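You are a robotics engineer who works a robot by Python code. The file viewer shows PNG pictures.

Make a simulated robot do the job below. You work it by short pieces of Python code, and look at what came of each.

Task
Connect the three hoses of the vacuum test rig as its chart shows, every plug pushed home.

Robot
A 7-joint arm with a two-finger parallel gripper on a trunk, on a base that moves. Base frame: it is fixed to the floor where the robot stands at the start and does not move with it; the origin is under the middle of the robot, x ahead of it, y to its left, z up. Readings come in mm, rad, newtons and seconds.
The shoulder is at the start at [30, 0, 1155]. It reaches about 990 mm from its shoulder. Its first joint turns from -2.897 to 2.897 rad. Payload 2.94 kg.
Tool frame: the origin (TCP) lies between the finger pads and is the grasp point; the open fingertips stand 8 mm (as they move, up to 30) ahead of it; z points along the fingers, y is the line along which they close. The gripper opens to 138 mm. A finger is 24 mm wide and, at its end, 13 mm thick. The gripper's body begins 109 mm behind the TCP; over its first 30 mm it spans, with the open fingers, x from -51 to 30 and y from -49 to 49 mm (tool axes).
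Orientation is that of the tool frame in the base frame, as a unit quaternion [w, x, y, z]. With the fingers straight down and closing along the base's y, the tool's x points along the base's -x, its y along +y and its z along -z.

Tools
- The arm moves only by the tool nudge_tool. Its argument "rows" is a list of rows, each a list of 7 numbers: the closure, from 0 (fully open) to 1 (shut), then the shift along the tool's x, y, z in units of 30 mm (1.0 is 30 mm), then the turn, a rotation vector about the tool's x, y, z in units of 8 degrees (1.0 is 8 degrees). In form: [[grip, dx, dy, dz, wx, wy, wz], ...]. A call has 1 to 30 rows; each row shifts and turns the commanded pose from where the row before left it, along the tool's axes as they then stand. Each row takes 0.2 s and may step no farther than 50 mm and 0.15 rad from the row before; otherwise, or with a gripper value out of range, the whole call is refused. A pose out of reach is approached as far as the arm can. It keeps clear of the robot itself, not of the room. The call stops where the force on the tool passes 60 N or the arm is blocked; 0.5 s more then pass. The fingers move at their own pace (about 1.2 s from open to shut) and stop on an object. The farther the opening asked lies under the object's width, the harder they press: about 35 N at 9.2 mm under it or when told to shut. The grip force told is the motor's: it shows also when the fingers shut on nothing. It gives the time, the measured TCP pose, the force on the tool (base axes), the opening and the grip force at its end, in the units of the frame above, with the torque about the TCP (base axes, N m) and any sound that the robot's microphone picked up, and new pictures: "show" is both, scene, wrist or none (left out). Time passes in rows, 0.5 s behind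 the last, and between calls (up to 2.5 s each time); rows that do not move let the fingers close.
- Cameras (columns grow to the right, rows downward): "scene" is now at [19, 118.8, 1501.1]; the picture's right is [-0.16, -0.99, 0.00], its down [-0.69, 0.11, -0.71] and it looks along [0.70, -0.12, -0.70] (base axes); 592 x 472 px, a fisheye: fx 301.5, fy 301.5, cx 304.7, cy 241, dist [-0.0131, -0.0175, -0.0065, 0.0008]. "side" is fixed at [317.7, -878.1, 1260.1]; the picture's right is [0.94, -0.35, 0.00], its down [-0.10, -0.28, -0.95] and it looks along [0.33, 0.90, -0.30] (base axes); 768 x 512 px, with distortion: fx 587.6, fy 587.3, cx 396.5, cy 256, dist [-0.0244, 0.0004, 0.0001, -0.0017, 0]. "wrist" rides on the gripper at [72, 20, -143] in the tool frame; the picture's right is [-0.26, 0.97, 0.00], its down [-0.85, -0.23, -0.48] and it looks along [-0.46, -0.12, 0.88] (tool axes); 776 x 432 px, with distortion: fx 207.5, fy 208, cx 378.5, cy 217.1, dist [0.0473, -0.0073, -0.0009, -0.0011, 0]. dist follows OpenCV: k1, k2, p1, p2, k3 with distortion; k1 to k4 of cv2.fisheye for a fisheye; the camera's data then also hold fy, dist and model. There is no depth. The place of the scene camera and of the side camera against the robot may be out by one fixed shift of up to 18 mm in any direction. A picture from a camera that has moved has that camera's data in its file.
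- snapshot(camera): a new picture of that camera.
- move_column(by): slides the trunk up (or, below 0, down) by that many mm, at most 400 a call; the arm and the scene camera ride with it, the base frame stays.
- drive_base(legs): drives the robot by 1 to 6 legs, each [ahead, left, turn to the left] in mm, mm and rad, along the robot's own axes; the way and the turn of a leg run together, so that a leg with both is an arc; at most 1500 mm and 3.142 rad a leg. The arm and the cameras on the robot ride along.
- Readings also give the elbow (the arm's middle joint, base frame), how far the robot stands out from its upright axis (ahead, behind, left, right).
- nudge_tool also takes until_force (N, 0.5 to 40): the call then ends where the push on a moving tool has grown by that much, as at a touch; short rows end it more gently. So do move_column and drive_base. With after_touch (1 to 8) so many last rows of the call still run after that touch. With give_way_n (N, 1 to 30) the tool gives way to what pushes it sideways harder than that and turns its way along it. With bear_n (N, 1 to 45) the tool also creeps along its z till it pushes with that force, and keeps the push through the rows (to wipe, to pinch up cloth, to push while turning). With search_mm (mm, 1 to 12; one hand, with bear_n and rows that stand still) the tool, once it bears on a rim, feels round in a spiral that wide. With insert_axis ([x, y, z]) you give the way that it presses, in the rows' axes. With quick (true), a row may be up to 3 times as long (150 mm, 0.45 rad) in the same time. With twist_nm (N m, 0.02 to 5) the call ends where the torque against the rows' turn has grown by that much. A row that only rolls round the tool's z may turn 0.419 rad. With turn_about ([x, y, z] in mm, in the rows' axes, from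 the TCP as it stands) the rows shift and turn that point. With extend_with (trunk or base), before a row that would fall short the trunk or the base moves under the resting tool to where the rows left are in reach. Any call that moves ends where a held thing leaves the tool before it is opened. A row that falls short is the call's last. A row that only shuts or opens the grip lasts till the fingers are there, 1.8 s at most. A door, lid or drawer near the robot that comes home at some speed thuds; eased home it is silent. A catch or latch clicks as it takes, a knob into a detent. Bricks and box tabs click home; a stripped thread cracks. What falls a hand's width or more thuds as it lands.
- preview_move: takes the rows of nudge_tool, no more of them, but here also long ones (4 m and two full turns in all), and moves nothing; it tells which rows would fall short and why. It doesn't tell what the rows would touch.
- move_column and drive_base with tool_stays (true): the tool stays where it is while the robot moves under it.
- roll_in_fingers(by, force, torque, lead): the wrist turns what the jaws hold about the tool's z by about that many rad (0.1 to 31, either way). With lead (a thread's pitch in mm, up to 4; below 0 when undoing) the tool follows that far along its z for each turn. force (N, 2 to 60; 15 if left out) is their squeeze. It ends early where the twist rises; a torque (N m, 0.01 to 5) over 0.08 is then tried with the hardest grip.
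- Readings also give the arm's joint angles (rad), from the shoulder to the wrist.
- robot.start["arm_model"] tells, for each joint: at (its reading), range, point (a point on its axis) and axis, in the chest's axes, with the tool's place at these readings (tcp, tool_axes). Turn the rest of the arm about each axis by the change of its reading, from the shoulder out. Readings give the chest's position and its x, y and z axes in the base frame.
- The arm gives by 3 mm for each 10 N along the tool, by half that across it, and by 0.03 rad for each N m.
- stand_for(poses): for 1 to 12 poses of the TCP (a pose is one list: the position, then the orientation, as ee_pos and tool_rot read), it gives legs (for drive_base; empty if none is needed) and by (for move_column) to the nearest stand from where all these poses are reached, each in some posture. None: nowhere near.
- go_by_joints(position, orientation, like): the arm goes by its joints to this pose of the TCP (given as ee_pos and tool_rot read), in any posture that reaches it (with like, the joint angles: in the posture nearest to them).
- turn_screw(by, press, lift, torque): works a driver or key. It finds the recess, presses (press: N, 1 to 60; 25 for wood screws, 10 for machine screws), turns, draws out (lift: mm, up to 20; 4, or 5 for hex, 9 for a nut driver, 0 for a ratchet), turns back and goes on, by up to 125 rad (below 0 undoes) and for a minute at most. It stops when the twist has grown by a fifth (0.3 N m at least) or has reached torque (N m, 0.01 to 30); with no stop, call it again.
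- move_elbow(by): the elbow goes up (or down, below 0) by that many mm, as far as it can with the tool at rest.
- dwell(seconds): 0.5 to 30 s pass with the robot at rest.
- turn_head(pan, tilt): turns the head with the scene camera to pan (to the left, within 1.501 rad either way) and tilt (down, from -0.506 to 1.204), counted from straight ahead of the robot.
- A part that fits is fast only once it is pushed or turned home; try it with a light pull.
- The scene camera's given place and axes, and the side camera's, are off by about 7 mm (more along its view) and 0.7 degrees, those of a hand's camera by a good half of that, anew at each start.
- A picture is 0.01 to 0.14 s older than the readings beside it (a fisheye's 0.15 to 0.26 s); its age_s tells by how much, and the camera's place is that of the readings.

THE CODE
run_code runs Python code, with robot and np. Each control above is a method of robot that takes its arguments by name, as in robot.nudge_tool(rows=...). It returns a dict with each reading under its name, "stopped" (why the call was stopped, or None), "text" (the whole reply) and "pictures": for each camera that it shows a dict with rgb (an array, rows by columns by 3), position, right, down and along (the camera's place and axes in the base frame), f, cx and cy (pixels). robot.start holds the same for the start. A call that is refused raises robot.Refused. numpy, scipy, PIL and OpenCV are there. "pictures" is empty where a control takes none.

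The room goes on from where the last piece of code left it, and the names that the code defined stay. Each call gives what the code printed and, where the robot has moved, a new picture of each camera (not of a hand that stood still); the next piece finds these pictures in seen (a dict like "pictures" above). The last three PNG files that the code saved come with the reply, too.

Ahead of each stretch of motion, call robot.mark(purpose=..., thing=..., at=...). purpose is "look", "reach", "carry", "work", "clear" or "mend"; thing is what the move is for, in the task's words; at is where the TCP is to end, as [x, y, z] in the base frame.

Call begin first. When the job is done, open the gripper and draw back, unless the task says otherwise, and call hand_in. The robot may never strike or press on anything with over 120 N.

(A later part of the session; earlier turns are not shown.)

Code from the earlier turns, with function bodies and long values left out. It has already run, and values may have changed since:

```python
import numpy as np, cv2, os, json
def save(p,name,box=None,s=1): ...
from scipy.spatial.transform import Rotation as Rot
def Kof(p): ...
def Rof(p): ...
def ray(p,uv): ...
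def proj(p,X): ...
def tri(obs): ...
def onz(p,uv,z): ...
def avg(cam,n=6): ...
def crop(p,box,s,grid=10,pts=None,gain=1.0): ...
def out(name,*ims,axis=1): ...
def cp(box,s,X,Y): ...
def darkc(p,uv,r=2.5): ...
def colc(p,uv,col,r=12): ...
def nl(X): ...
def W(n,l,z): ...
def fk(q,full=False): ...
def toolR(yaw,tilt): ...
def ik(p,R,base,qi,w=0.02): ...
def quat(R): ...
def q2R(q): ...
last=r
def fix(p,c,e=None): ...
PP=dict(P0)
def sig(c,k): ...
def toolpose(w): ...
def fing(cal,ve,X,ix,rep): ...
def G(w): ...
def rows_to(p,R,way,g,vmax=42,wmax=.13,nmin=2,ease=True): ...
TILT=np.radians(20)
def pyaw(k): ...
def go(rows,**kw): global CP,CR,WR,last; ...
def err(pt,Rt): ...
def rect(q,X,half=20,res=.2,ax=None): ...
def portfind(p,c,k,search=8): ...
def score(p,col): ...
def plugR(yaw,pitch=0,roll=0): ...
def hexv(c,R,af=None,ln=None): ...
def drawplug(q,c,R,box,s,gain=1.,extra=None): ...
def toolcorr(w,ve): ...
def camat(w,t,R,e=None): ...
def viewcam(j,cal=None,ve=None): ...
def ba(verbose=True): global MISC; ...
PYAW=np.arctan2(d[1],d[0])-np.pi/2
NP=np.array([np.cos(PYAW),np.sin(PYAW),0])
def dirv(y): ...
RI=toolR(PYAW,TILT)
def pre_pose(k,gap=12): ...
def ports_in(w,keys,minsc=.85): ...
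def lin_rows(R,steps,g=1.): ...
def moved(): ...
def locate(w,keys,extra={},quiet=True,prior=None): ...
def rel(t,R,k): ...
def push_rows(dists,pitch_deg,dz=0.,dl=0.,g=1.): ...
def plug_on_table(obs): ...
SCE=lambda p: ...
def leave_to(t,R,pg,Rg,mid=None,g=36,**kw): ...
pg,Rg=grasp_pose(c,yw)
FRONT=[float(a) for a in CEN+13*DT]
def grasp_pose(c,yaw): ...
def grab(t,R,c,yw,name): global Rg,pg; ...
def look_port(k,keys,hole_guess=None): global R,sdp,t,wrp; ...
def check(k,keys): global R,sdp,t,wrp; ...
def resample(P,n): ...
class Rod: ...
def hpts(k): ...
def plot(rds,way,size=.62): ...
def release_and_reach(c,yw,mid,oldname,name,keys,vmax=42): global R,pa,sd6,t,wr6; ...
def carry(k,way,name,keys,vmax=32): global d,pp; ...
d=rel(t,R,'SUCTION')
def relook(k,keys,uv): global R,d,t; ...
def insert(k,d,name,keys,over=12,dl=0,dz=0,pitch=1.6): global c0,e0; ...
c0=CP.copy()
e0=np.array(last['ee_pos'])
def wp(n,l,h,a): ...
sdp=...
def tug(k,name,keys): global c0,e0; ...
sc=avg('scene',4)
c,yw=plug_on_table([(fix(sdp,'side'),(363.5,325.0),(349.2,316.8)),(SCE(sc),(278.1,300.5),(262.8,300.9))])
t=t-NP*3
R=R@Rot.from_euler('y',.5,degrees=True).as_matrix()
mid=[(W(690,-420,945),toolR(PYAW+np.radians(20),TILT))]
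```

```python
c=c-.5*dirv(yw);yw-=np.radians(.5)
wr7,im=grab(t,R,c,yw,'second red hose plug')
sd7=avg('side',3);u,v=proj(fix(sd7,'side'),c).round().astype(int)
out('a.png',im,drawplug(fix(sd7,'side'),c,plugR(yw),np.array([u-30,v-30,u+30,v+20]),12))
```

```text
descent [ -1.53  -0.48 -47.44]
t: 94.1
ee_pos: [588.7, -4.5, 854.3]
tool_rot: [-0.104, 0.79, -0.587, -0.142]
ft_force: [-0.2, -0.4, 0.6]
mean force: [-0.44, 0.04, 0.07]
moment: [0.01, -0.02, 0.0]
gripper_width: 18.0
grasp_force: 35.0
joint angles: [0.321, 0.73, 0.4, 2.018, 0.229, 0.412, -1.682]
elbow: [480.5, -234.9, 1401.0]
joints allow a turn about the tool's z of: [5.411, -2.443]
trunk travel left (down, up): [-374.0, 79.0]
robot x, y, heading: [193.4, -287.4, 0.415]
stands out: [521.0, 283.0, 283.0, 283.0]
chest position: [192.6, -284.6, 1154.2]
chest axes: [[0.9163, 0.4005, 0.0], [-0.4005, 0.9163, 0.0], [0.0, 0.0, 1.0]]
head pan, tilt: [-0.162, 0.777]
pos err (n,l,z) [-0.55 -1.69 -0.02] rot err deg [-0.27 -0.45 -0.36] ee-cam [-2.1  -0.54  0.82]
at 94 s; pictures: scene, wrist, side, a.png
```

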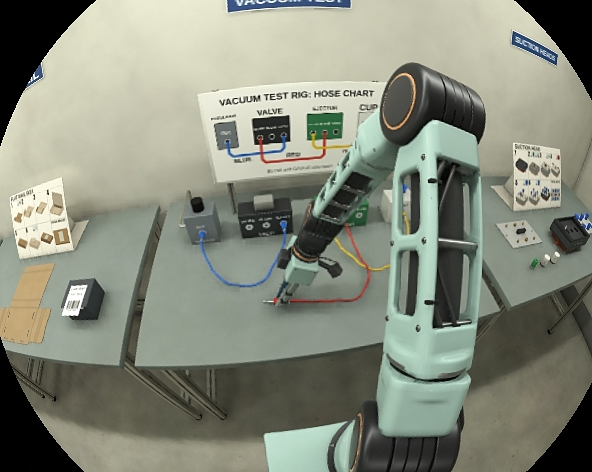

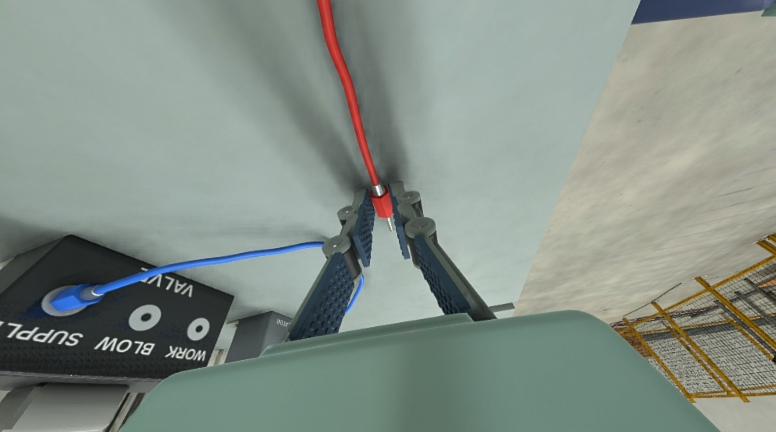

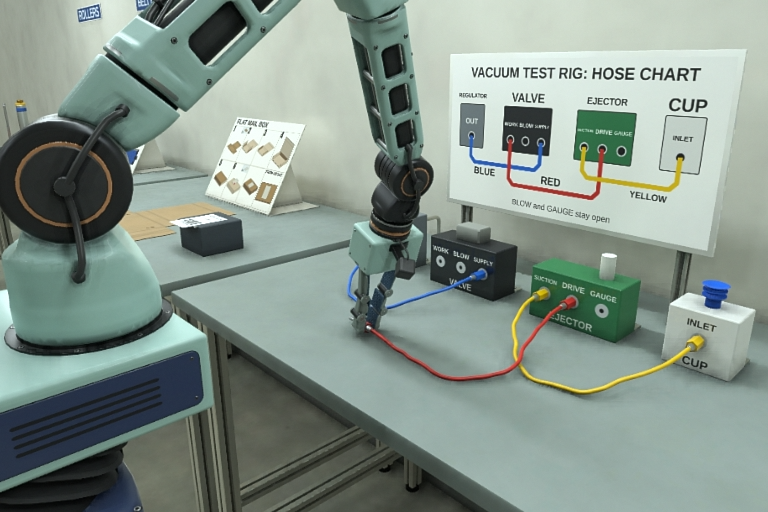

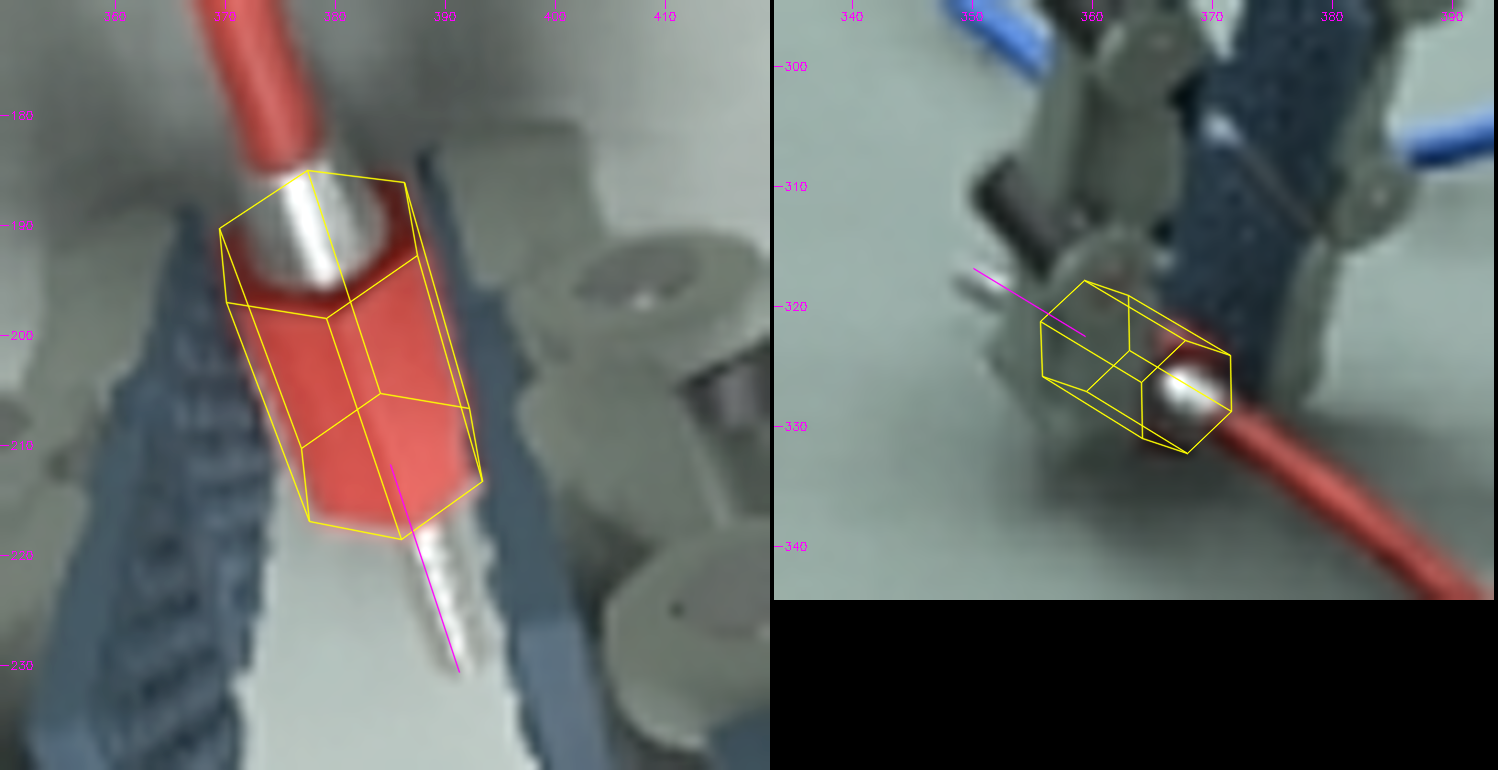

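```python
way=[wp(545,-226,45,81),wp(615,-200,100,48),wp(700,-168,80,10)]
pp=pre_pose('WORK');rows=rows_to(pg,Rg,way+[(pp,RI)],1.,vmax=34,wmax=.12)
pv=robot.preview_move(rows=rows)['text'];print(len(rows),pv)
if pv=='every row is in reach':
    robot.mark(purpose='carry',thing='red hose plug to valve WORK',at=[float(v) for v in pp])
    go(rows);err(pp,RI)
    sdp=avg('side',4);wrp=avg('wrist',4)
    relook('WORK',['BLOW','GAUGE'],None)
```

```text
16 every row is in reach
t: 97.7
ee_pos: [737.0, 148.8, 891.9]
tool_rot: [0.168, -0.2, 0.965, 0.035]
ft_force: [-0.6, 0.0, -0.3]
moment: [0.0, -0.01, -0.02]
gripper_width: 18.0
grasp_force: 35.1
joint angles: [-0.559, 0.909, -0.377, 1.44, 0.351, 0.522, 0.094]
elbow: [400.0, -27.0, 1350.5]
joints allow a turn about the tool's z of: [3.316, -4.014]
trunk travel left (down, up): [-374.0, 79.0]
robot x, y, heading: [193.3, -287.4, 0.415]
stands out: [693.0, 283.0, 283.0, 283.0]
chest position: [192.6, -284.6, 1154.2]
chest axes: [[0.9163, 0.4005, -0.0001], [-0.4005, 0.9163, 0.0], [0.0001, 0.0001, 1.0]]
head pan, tilt: [-0.162, 0.777]
pos err (n,l,z) [-1.34  0.14 -2.39] rot err deg [-0.02  0.2  -0.41] ee-cam [0.05 1.43 0.08]
locate ['GAUGE'] res px [-0.  0.] ve [-1.31  0.36  0.34] [-0.01 -0.01 -0.02]
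tip depth,l,z [-14.53   1.22  -1.87] axis yaw,pitch(up) [ 0.43 -0.17]
at 98 s; pictures: scene, wrist, side, a.png
```

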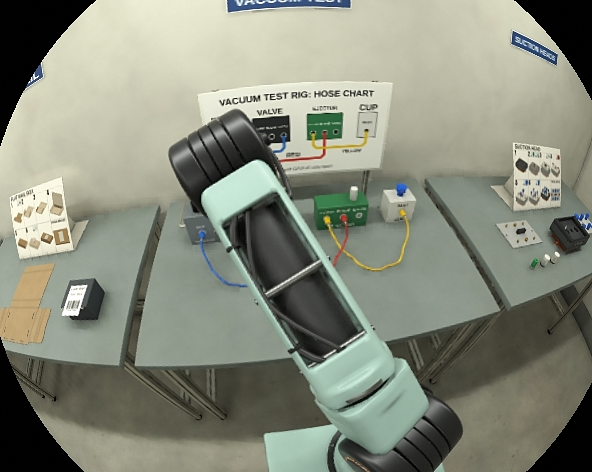

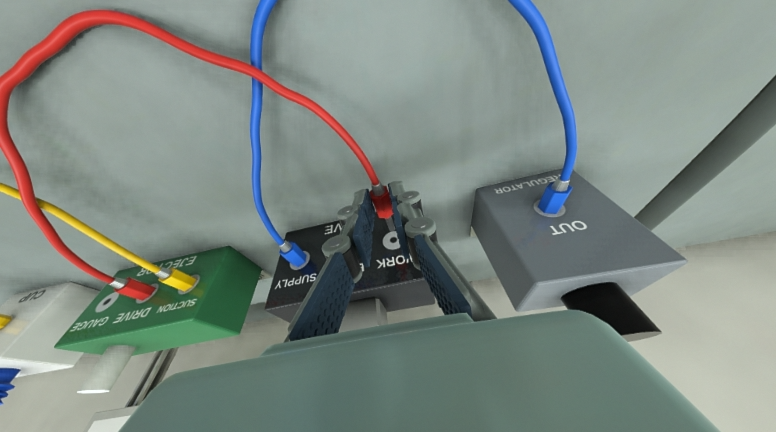

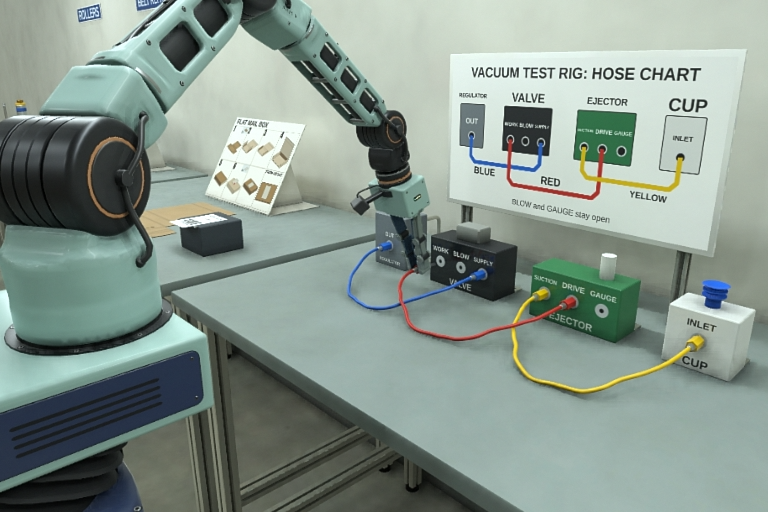

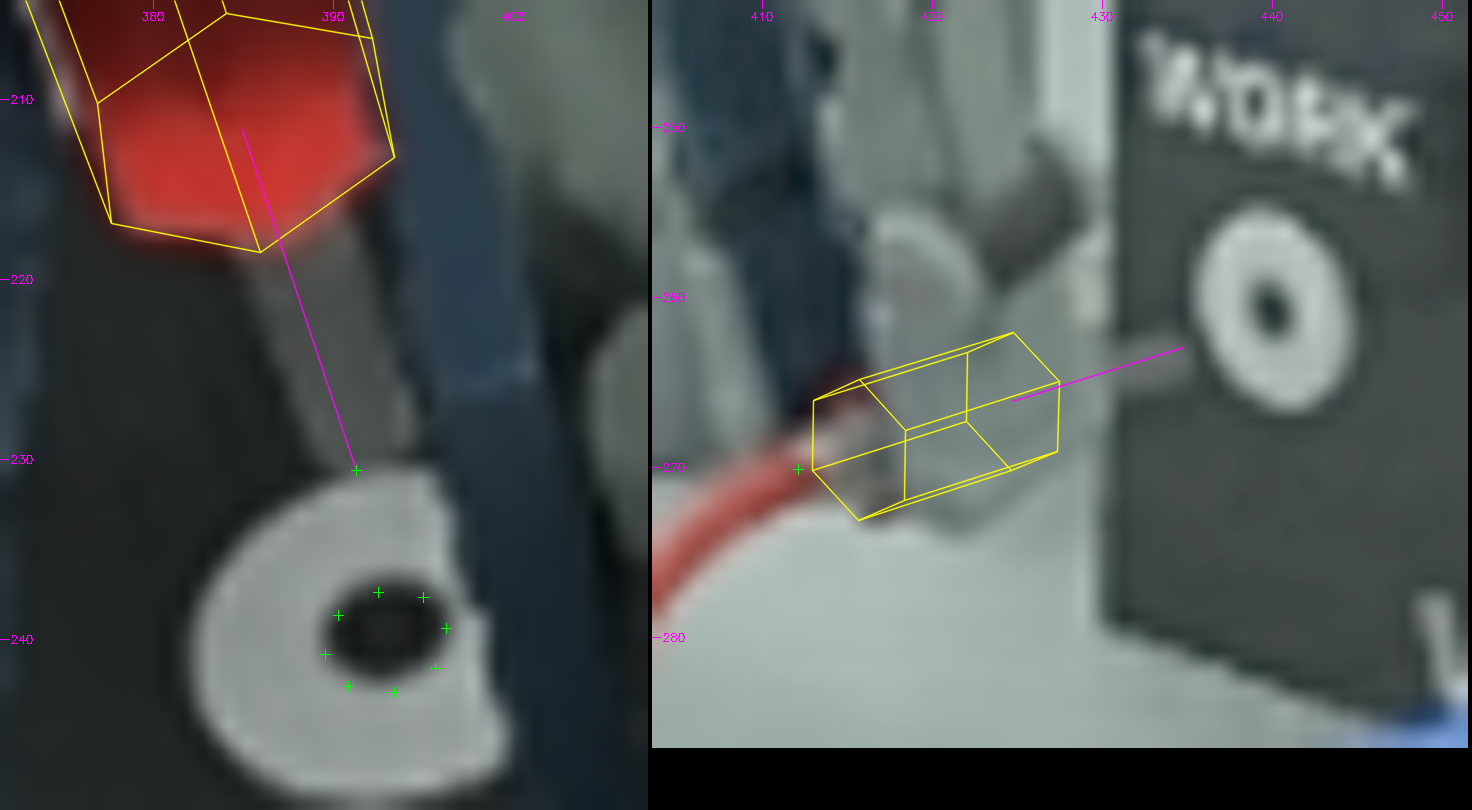

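```python
t,R=locate(wrp,['GAUGE'],extra={'WORK':np.array([392.9,239.45])});d=rel(t,R,'WORK')
insert('WORK',d,'red hose plug pushed home in valve WORK',['BLOW','GAUGE'],dl=-.5,dz=.2,pitch=1.6)
```

```text
locate ['WORK', 'GAUGE'] res px [ 0.   0.1 -0.  -0.1] ve [-0.86  0.48  0.83] [ 0.06  0.02 -0.07]
tip depth,l,z [-14.07   1.14  -1.38] axis yaw,pitch(up) [ 0.37 -0.17]
t: 101.8
ee_pos: [777.7, 165.9, 893.9]
tool_rot: [0.165, -0.2, 0.965, 0.034]
ft_force: [-20.6, -11.1, 3.0]
moment: [-0.32, 0.56, -0.05]
gripper_width: 18.0
grasp_force: 34.4
joint angles: [-0.508, 1.025, -0.398, 1.201, 0.368, 0.658, 0.093]
elbow: [427.6, -23.7, 1316.8]
joints allow a turn about the tool's z of: [3.316, -3.84]
trunk travel left (down, up): [-374.0, 79.0]
robot x, y, heading: [193.2, -287.5, 0.415]
stands out: [737.0, 283.0, 283.0, 283.0]
chest position: [191.4, -286.6, 1154.8]
chest axes: [[0.9162, 0.4006, 0.0027], [-0.4006, 0.9162, 0.0004], [-0.0023, -0.0014, 1.0]]
head pan, tilt: [-0.162, 0.777]
heard: snap
moved [43.84 -1.44  3.51]
moved [44.15 -0.29  2.  ]
force n,l,z [-23.31  -2.1    3.  ]
locate ['GAUGE'] res px [-0. -0.] ve [-1.42  0.84 -0.55] [ 0.    0.   -0.02]
tip depth,l,z [29.32  0.28  0.02] axis yaw,pitch(up) [ 0.3  -0.48]
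at 102 s; pictures: scene, wrist, side, b.png
```

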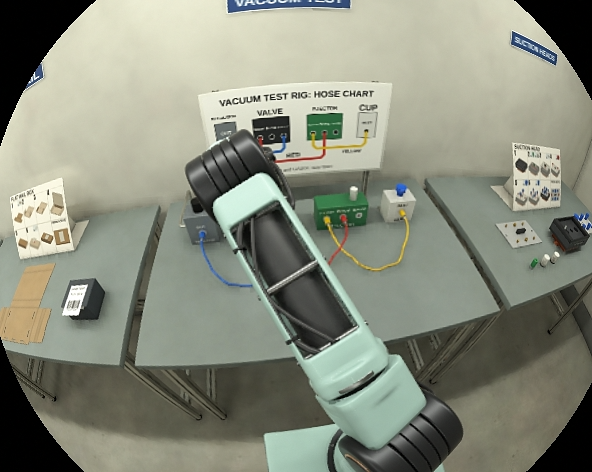

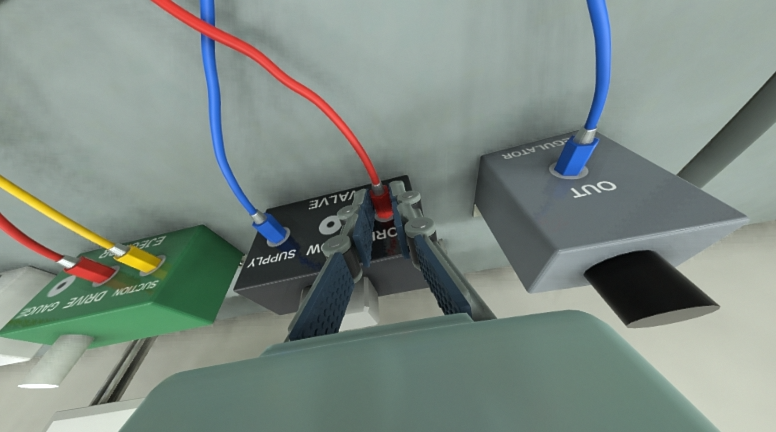

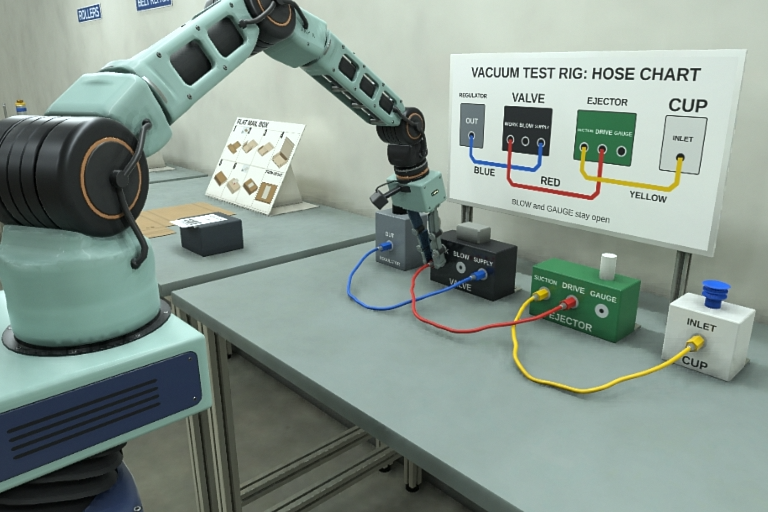

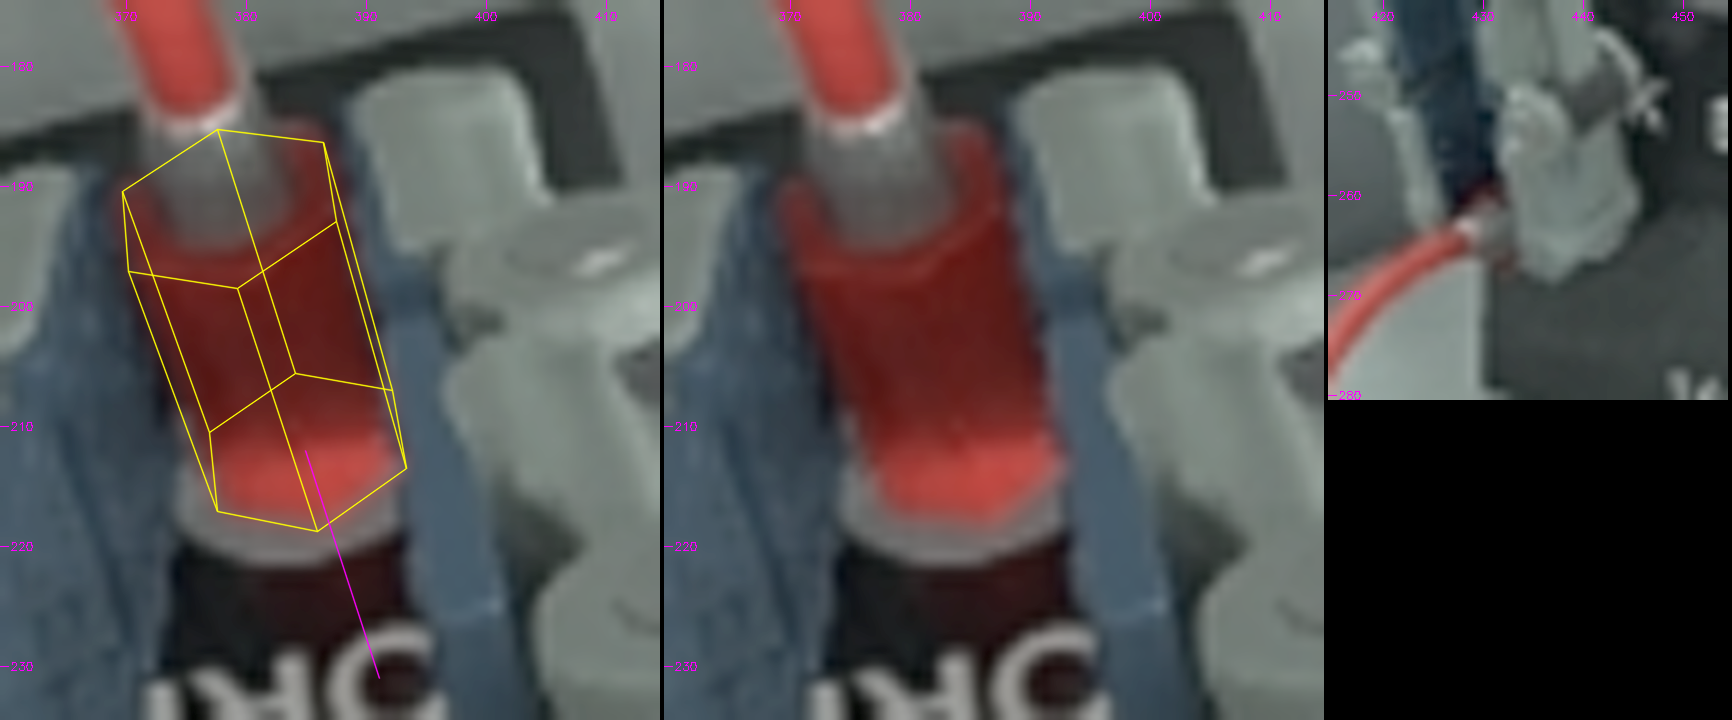

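```python
f=-np.array(last['ft_force'])@NP;dist=(f+7)/1.95
c0=CP.copy();e0=np.array(last['ee_pos'])
robot.mark(purpose='work',thing='light pull on the red hose plug in WORK',at=[float(v) for v in t-NP*.5])
go(push_rows([-dist/3]*3,-dist*.11,dz=-dist*.13)+[[1,0,0,0,0,0,0]]*2,turn_about=FRONT);moved()
fn=np.array(last['ft_force'])@NP;mv=(np.array(last['ee_pos'])-e0)@NP
if fn>3 and mv>-1.5:
    t=t-NP*3;pe=W(610,-190,1040)
    rows=rows_to(t,R,[(t-R[:,2]*35,R),(pe,RI)],lambda s:G(36) if s<.45 else 0.,vmax=40)
    pv=robot.preview_move(rows=rows)['text'];print(len(rows),pv,[round(r[0],2) for r in rows])
    if pv=='every row is in reach':
        robot.mark(purpose='clear',thing='red hose plug in valve WORK',at=[float(v) for v in pe])
        go([[G(36),0,0,0,0,0,0]]+rows)
        sdf=avg('side');wrf=avg('wrist')
        qs=fix(sdf,'side');ims=[];ims2=[]
        for k in ['OUT','WORK','SUPPLY','SUCTION','DRIVE','INLET']:
            u,v=proj(qs,PP[k]).round().astype(int);b=np.array([u-22,v-14,u+12,v+18])
            ims.append(drawplug(qs,PP[k]-13*NP,plugR(PYAW),b,8,gain=1.3));ims2.append(crop(sdf,b,8,grid=0,gain=1.3))
        out('a.png',np.concatenate(ims,1),np.concatenate(ims2,1),axis=0)
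        out('b.png',crop(sdf,(330,30,768,420),3,grid=0))
```

```text
t: 103.0
ee_pos: [777.5, 165.6, 893.7]
tool_rot: [0.168, -0.2, 0.964, 0.038]
ft_force: [3.8, 2.1, -1.4]
mean force: [3.33, 2.44, -0.71]
moment: [0.03, -0.01, 0.05]
gripper_width: 18.0
grasp_force: 35.0
joint angles: [-0.51, 1.005, -0.391, 1.236, 0.37, 0.628, 0.084]
elbow: [424.4, -26.5, 1319.5]
joints allow a turn about the tool's z of: [3.316, -3.84]
trunk travel left (down, up): [-374.0, 79.0]
robot x, y, heading: [193.5, -287.3, 0.415]
stands out: [736.0, 283.0, 283.0, 283.0]
chest position: [194.9, -283.9, 1153.4]
chest axes: [[0.9163, 0.4004, -0.0005], [-0.4004, 0.9164, -0.0001], [0.0004, 0.0003, 1.0]]
head pan, tilt: [-0.162, 0.777]
moved [-1.36 -0.02  0.55]
moved [-0.3 -0.2 -0.2]
force n,l,z [ 4.32  0.44 -1.4 ]
8 every row is in reach [0.74, 0.74, 0.74, 0.0, 0.0, 0.0, 0.0, 0.0]
t: 106.2
ee_pos: [635.4, 69.0, 1039.0]
tool_rot: [0.169, -0.198, 0.965, 0.039]
ft_force: [-0.1, -0.7, -1.0]
moment: [0.02, -0.01, -0.04]
gripper_width: 138.0
grasp_force: 0.1
joint angles: [-0.778, 0.382, -0.541, 1.895, 0.173, 0.581, 0.182]
elbow: [296.9, -131.1, 1481.3]
joints allow a turn about the tool's z of: [3.491, -4.189]
trunk travel left (down, up): [-375.0, 79.0]
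robot x, y, heading: [193.4, -287.4, 0.415]
stands out: [562.0, 283.0, 283.0, 283.0]
chest position: [194.5, -284.0, 1153.4]
chest axes: [[0.9163, 0.4005, -0.0002], [-0.4005, 0.9163, -0.0001], [0.0001, 0.0002, 1.0]]
head pan, tilt: [-0.162, 0.777]
at 106 s; pictures: scene, wrist, side, a.png, b.png
```

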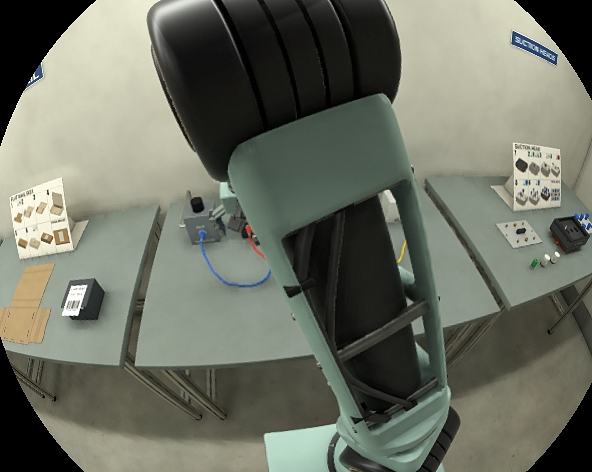

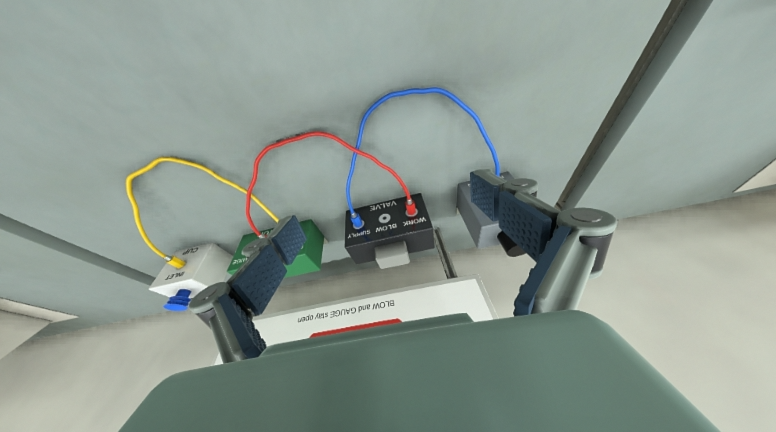

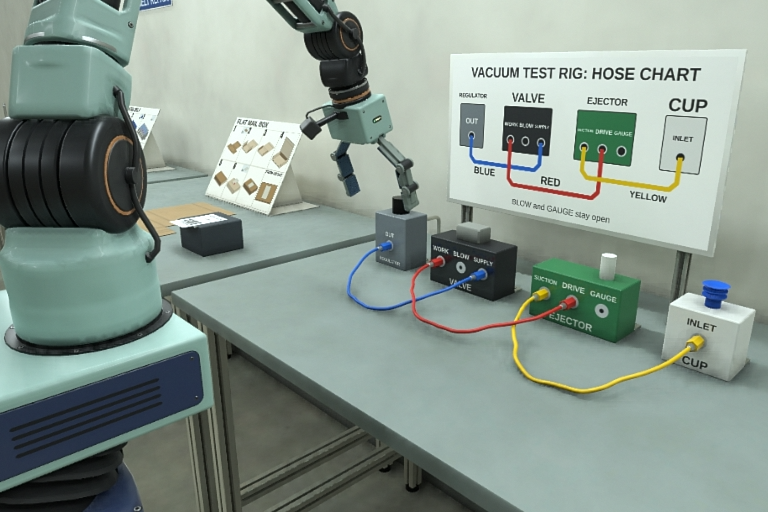

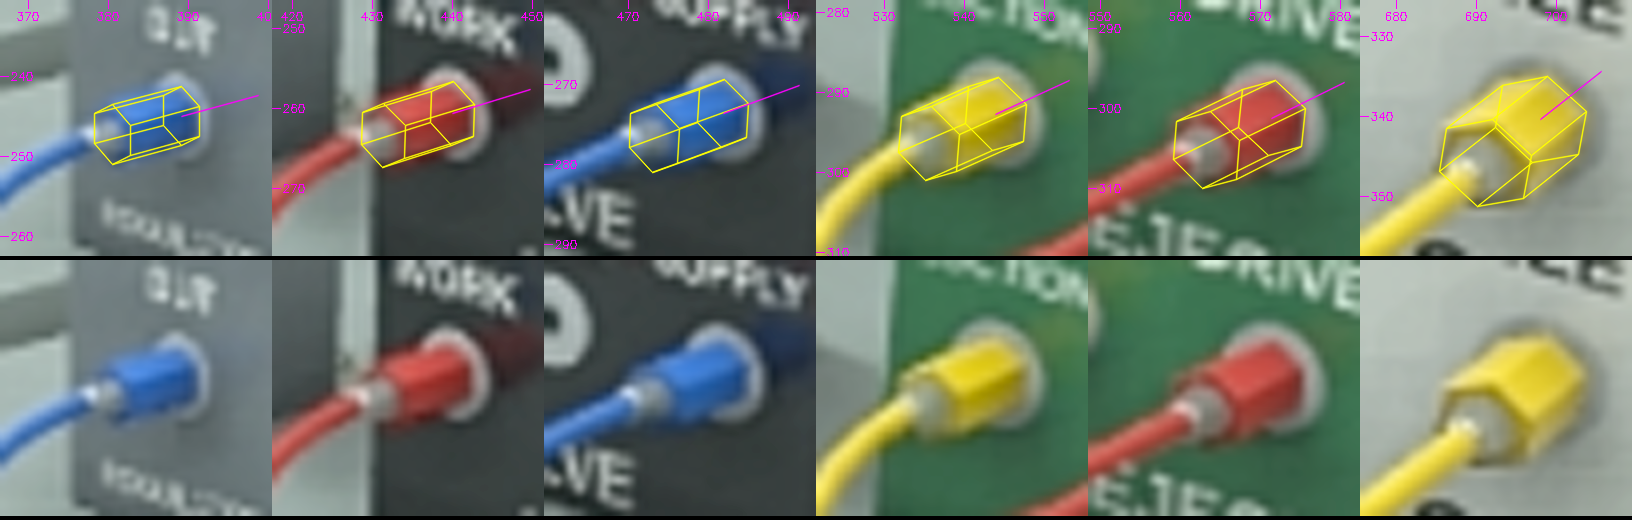

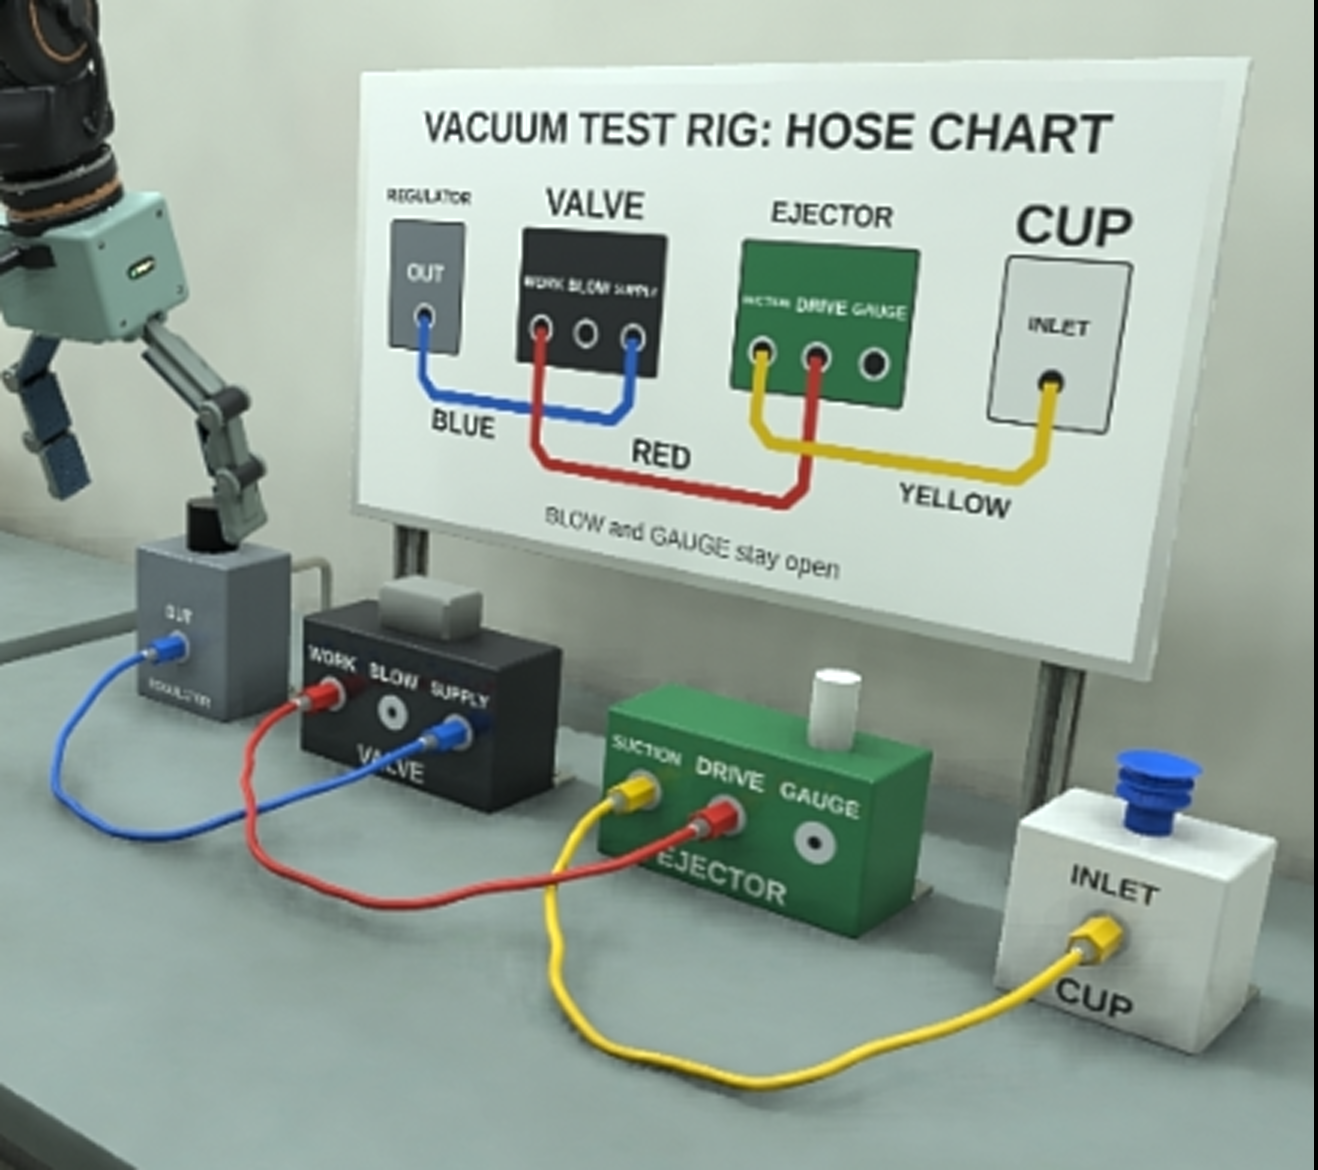

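Request:
hand_in()

```text
Handed in.
```

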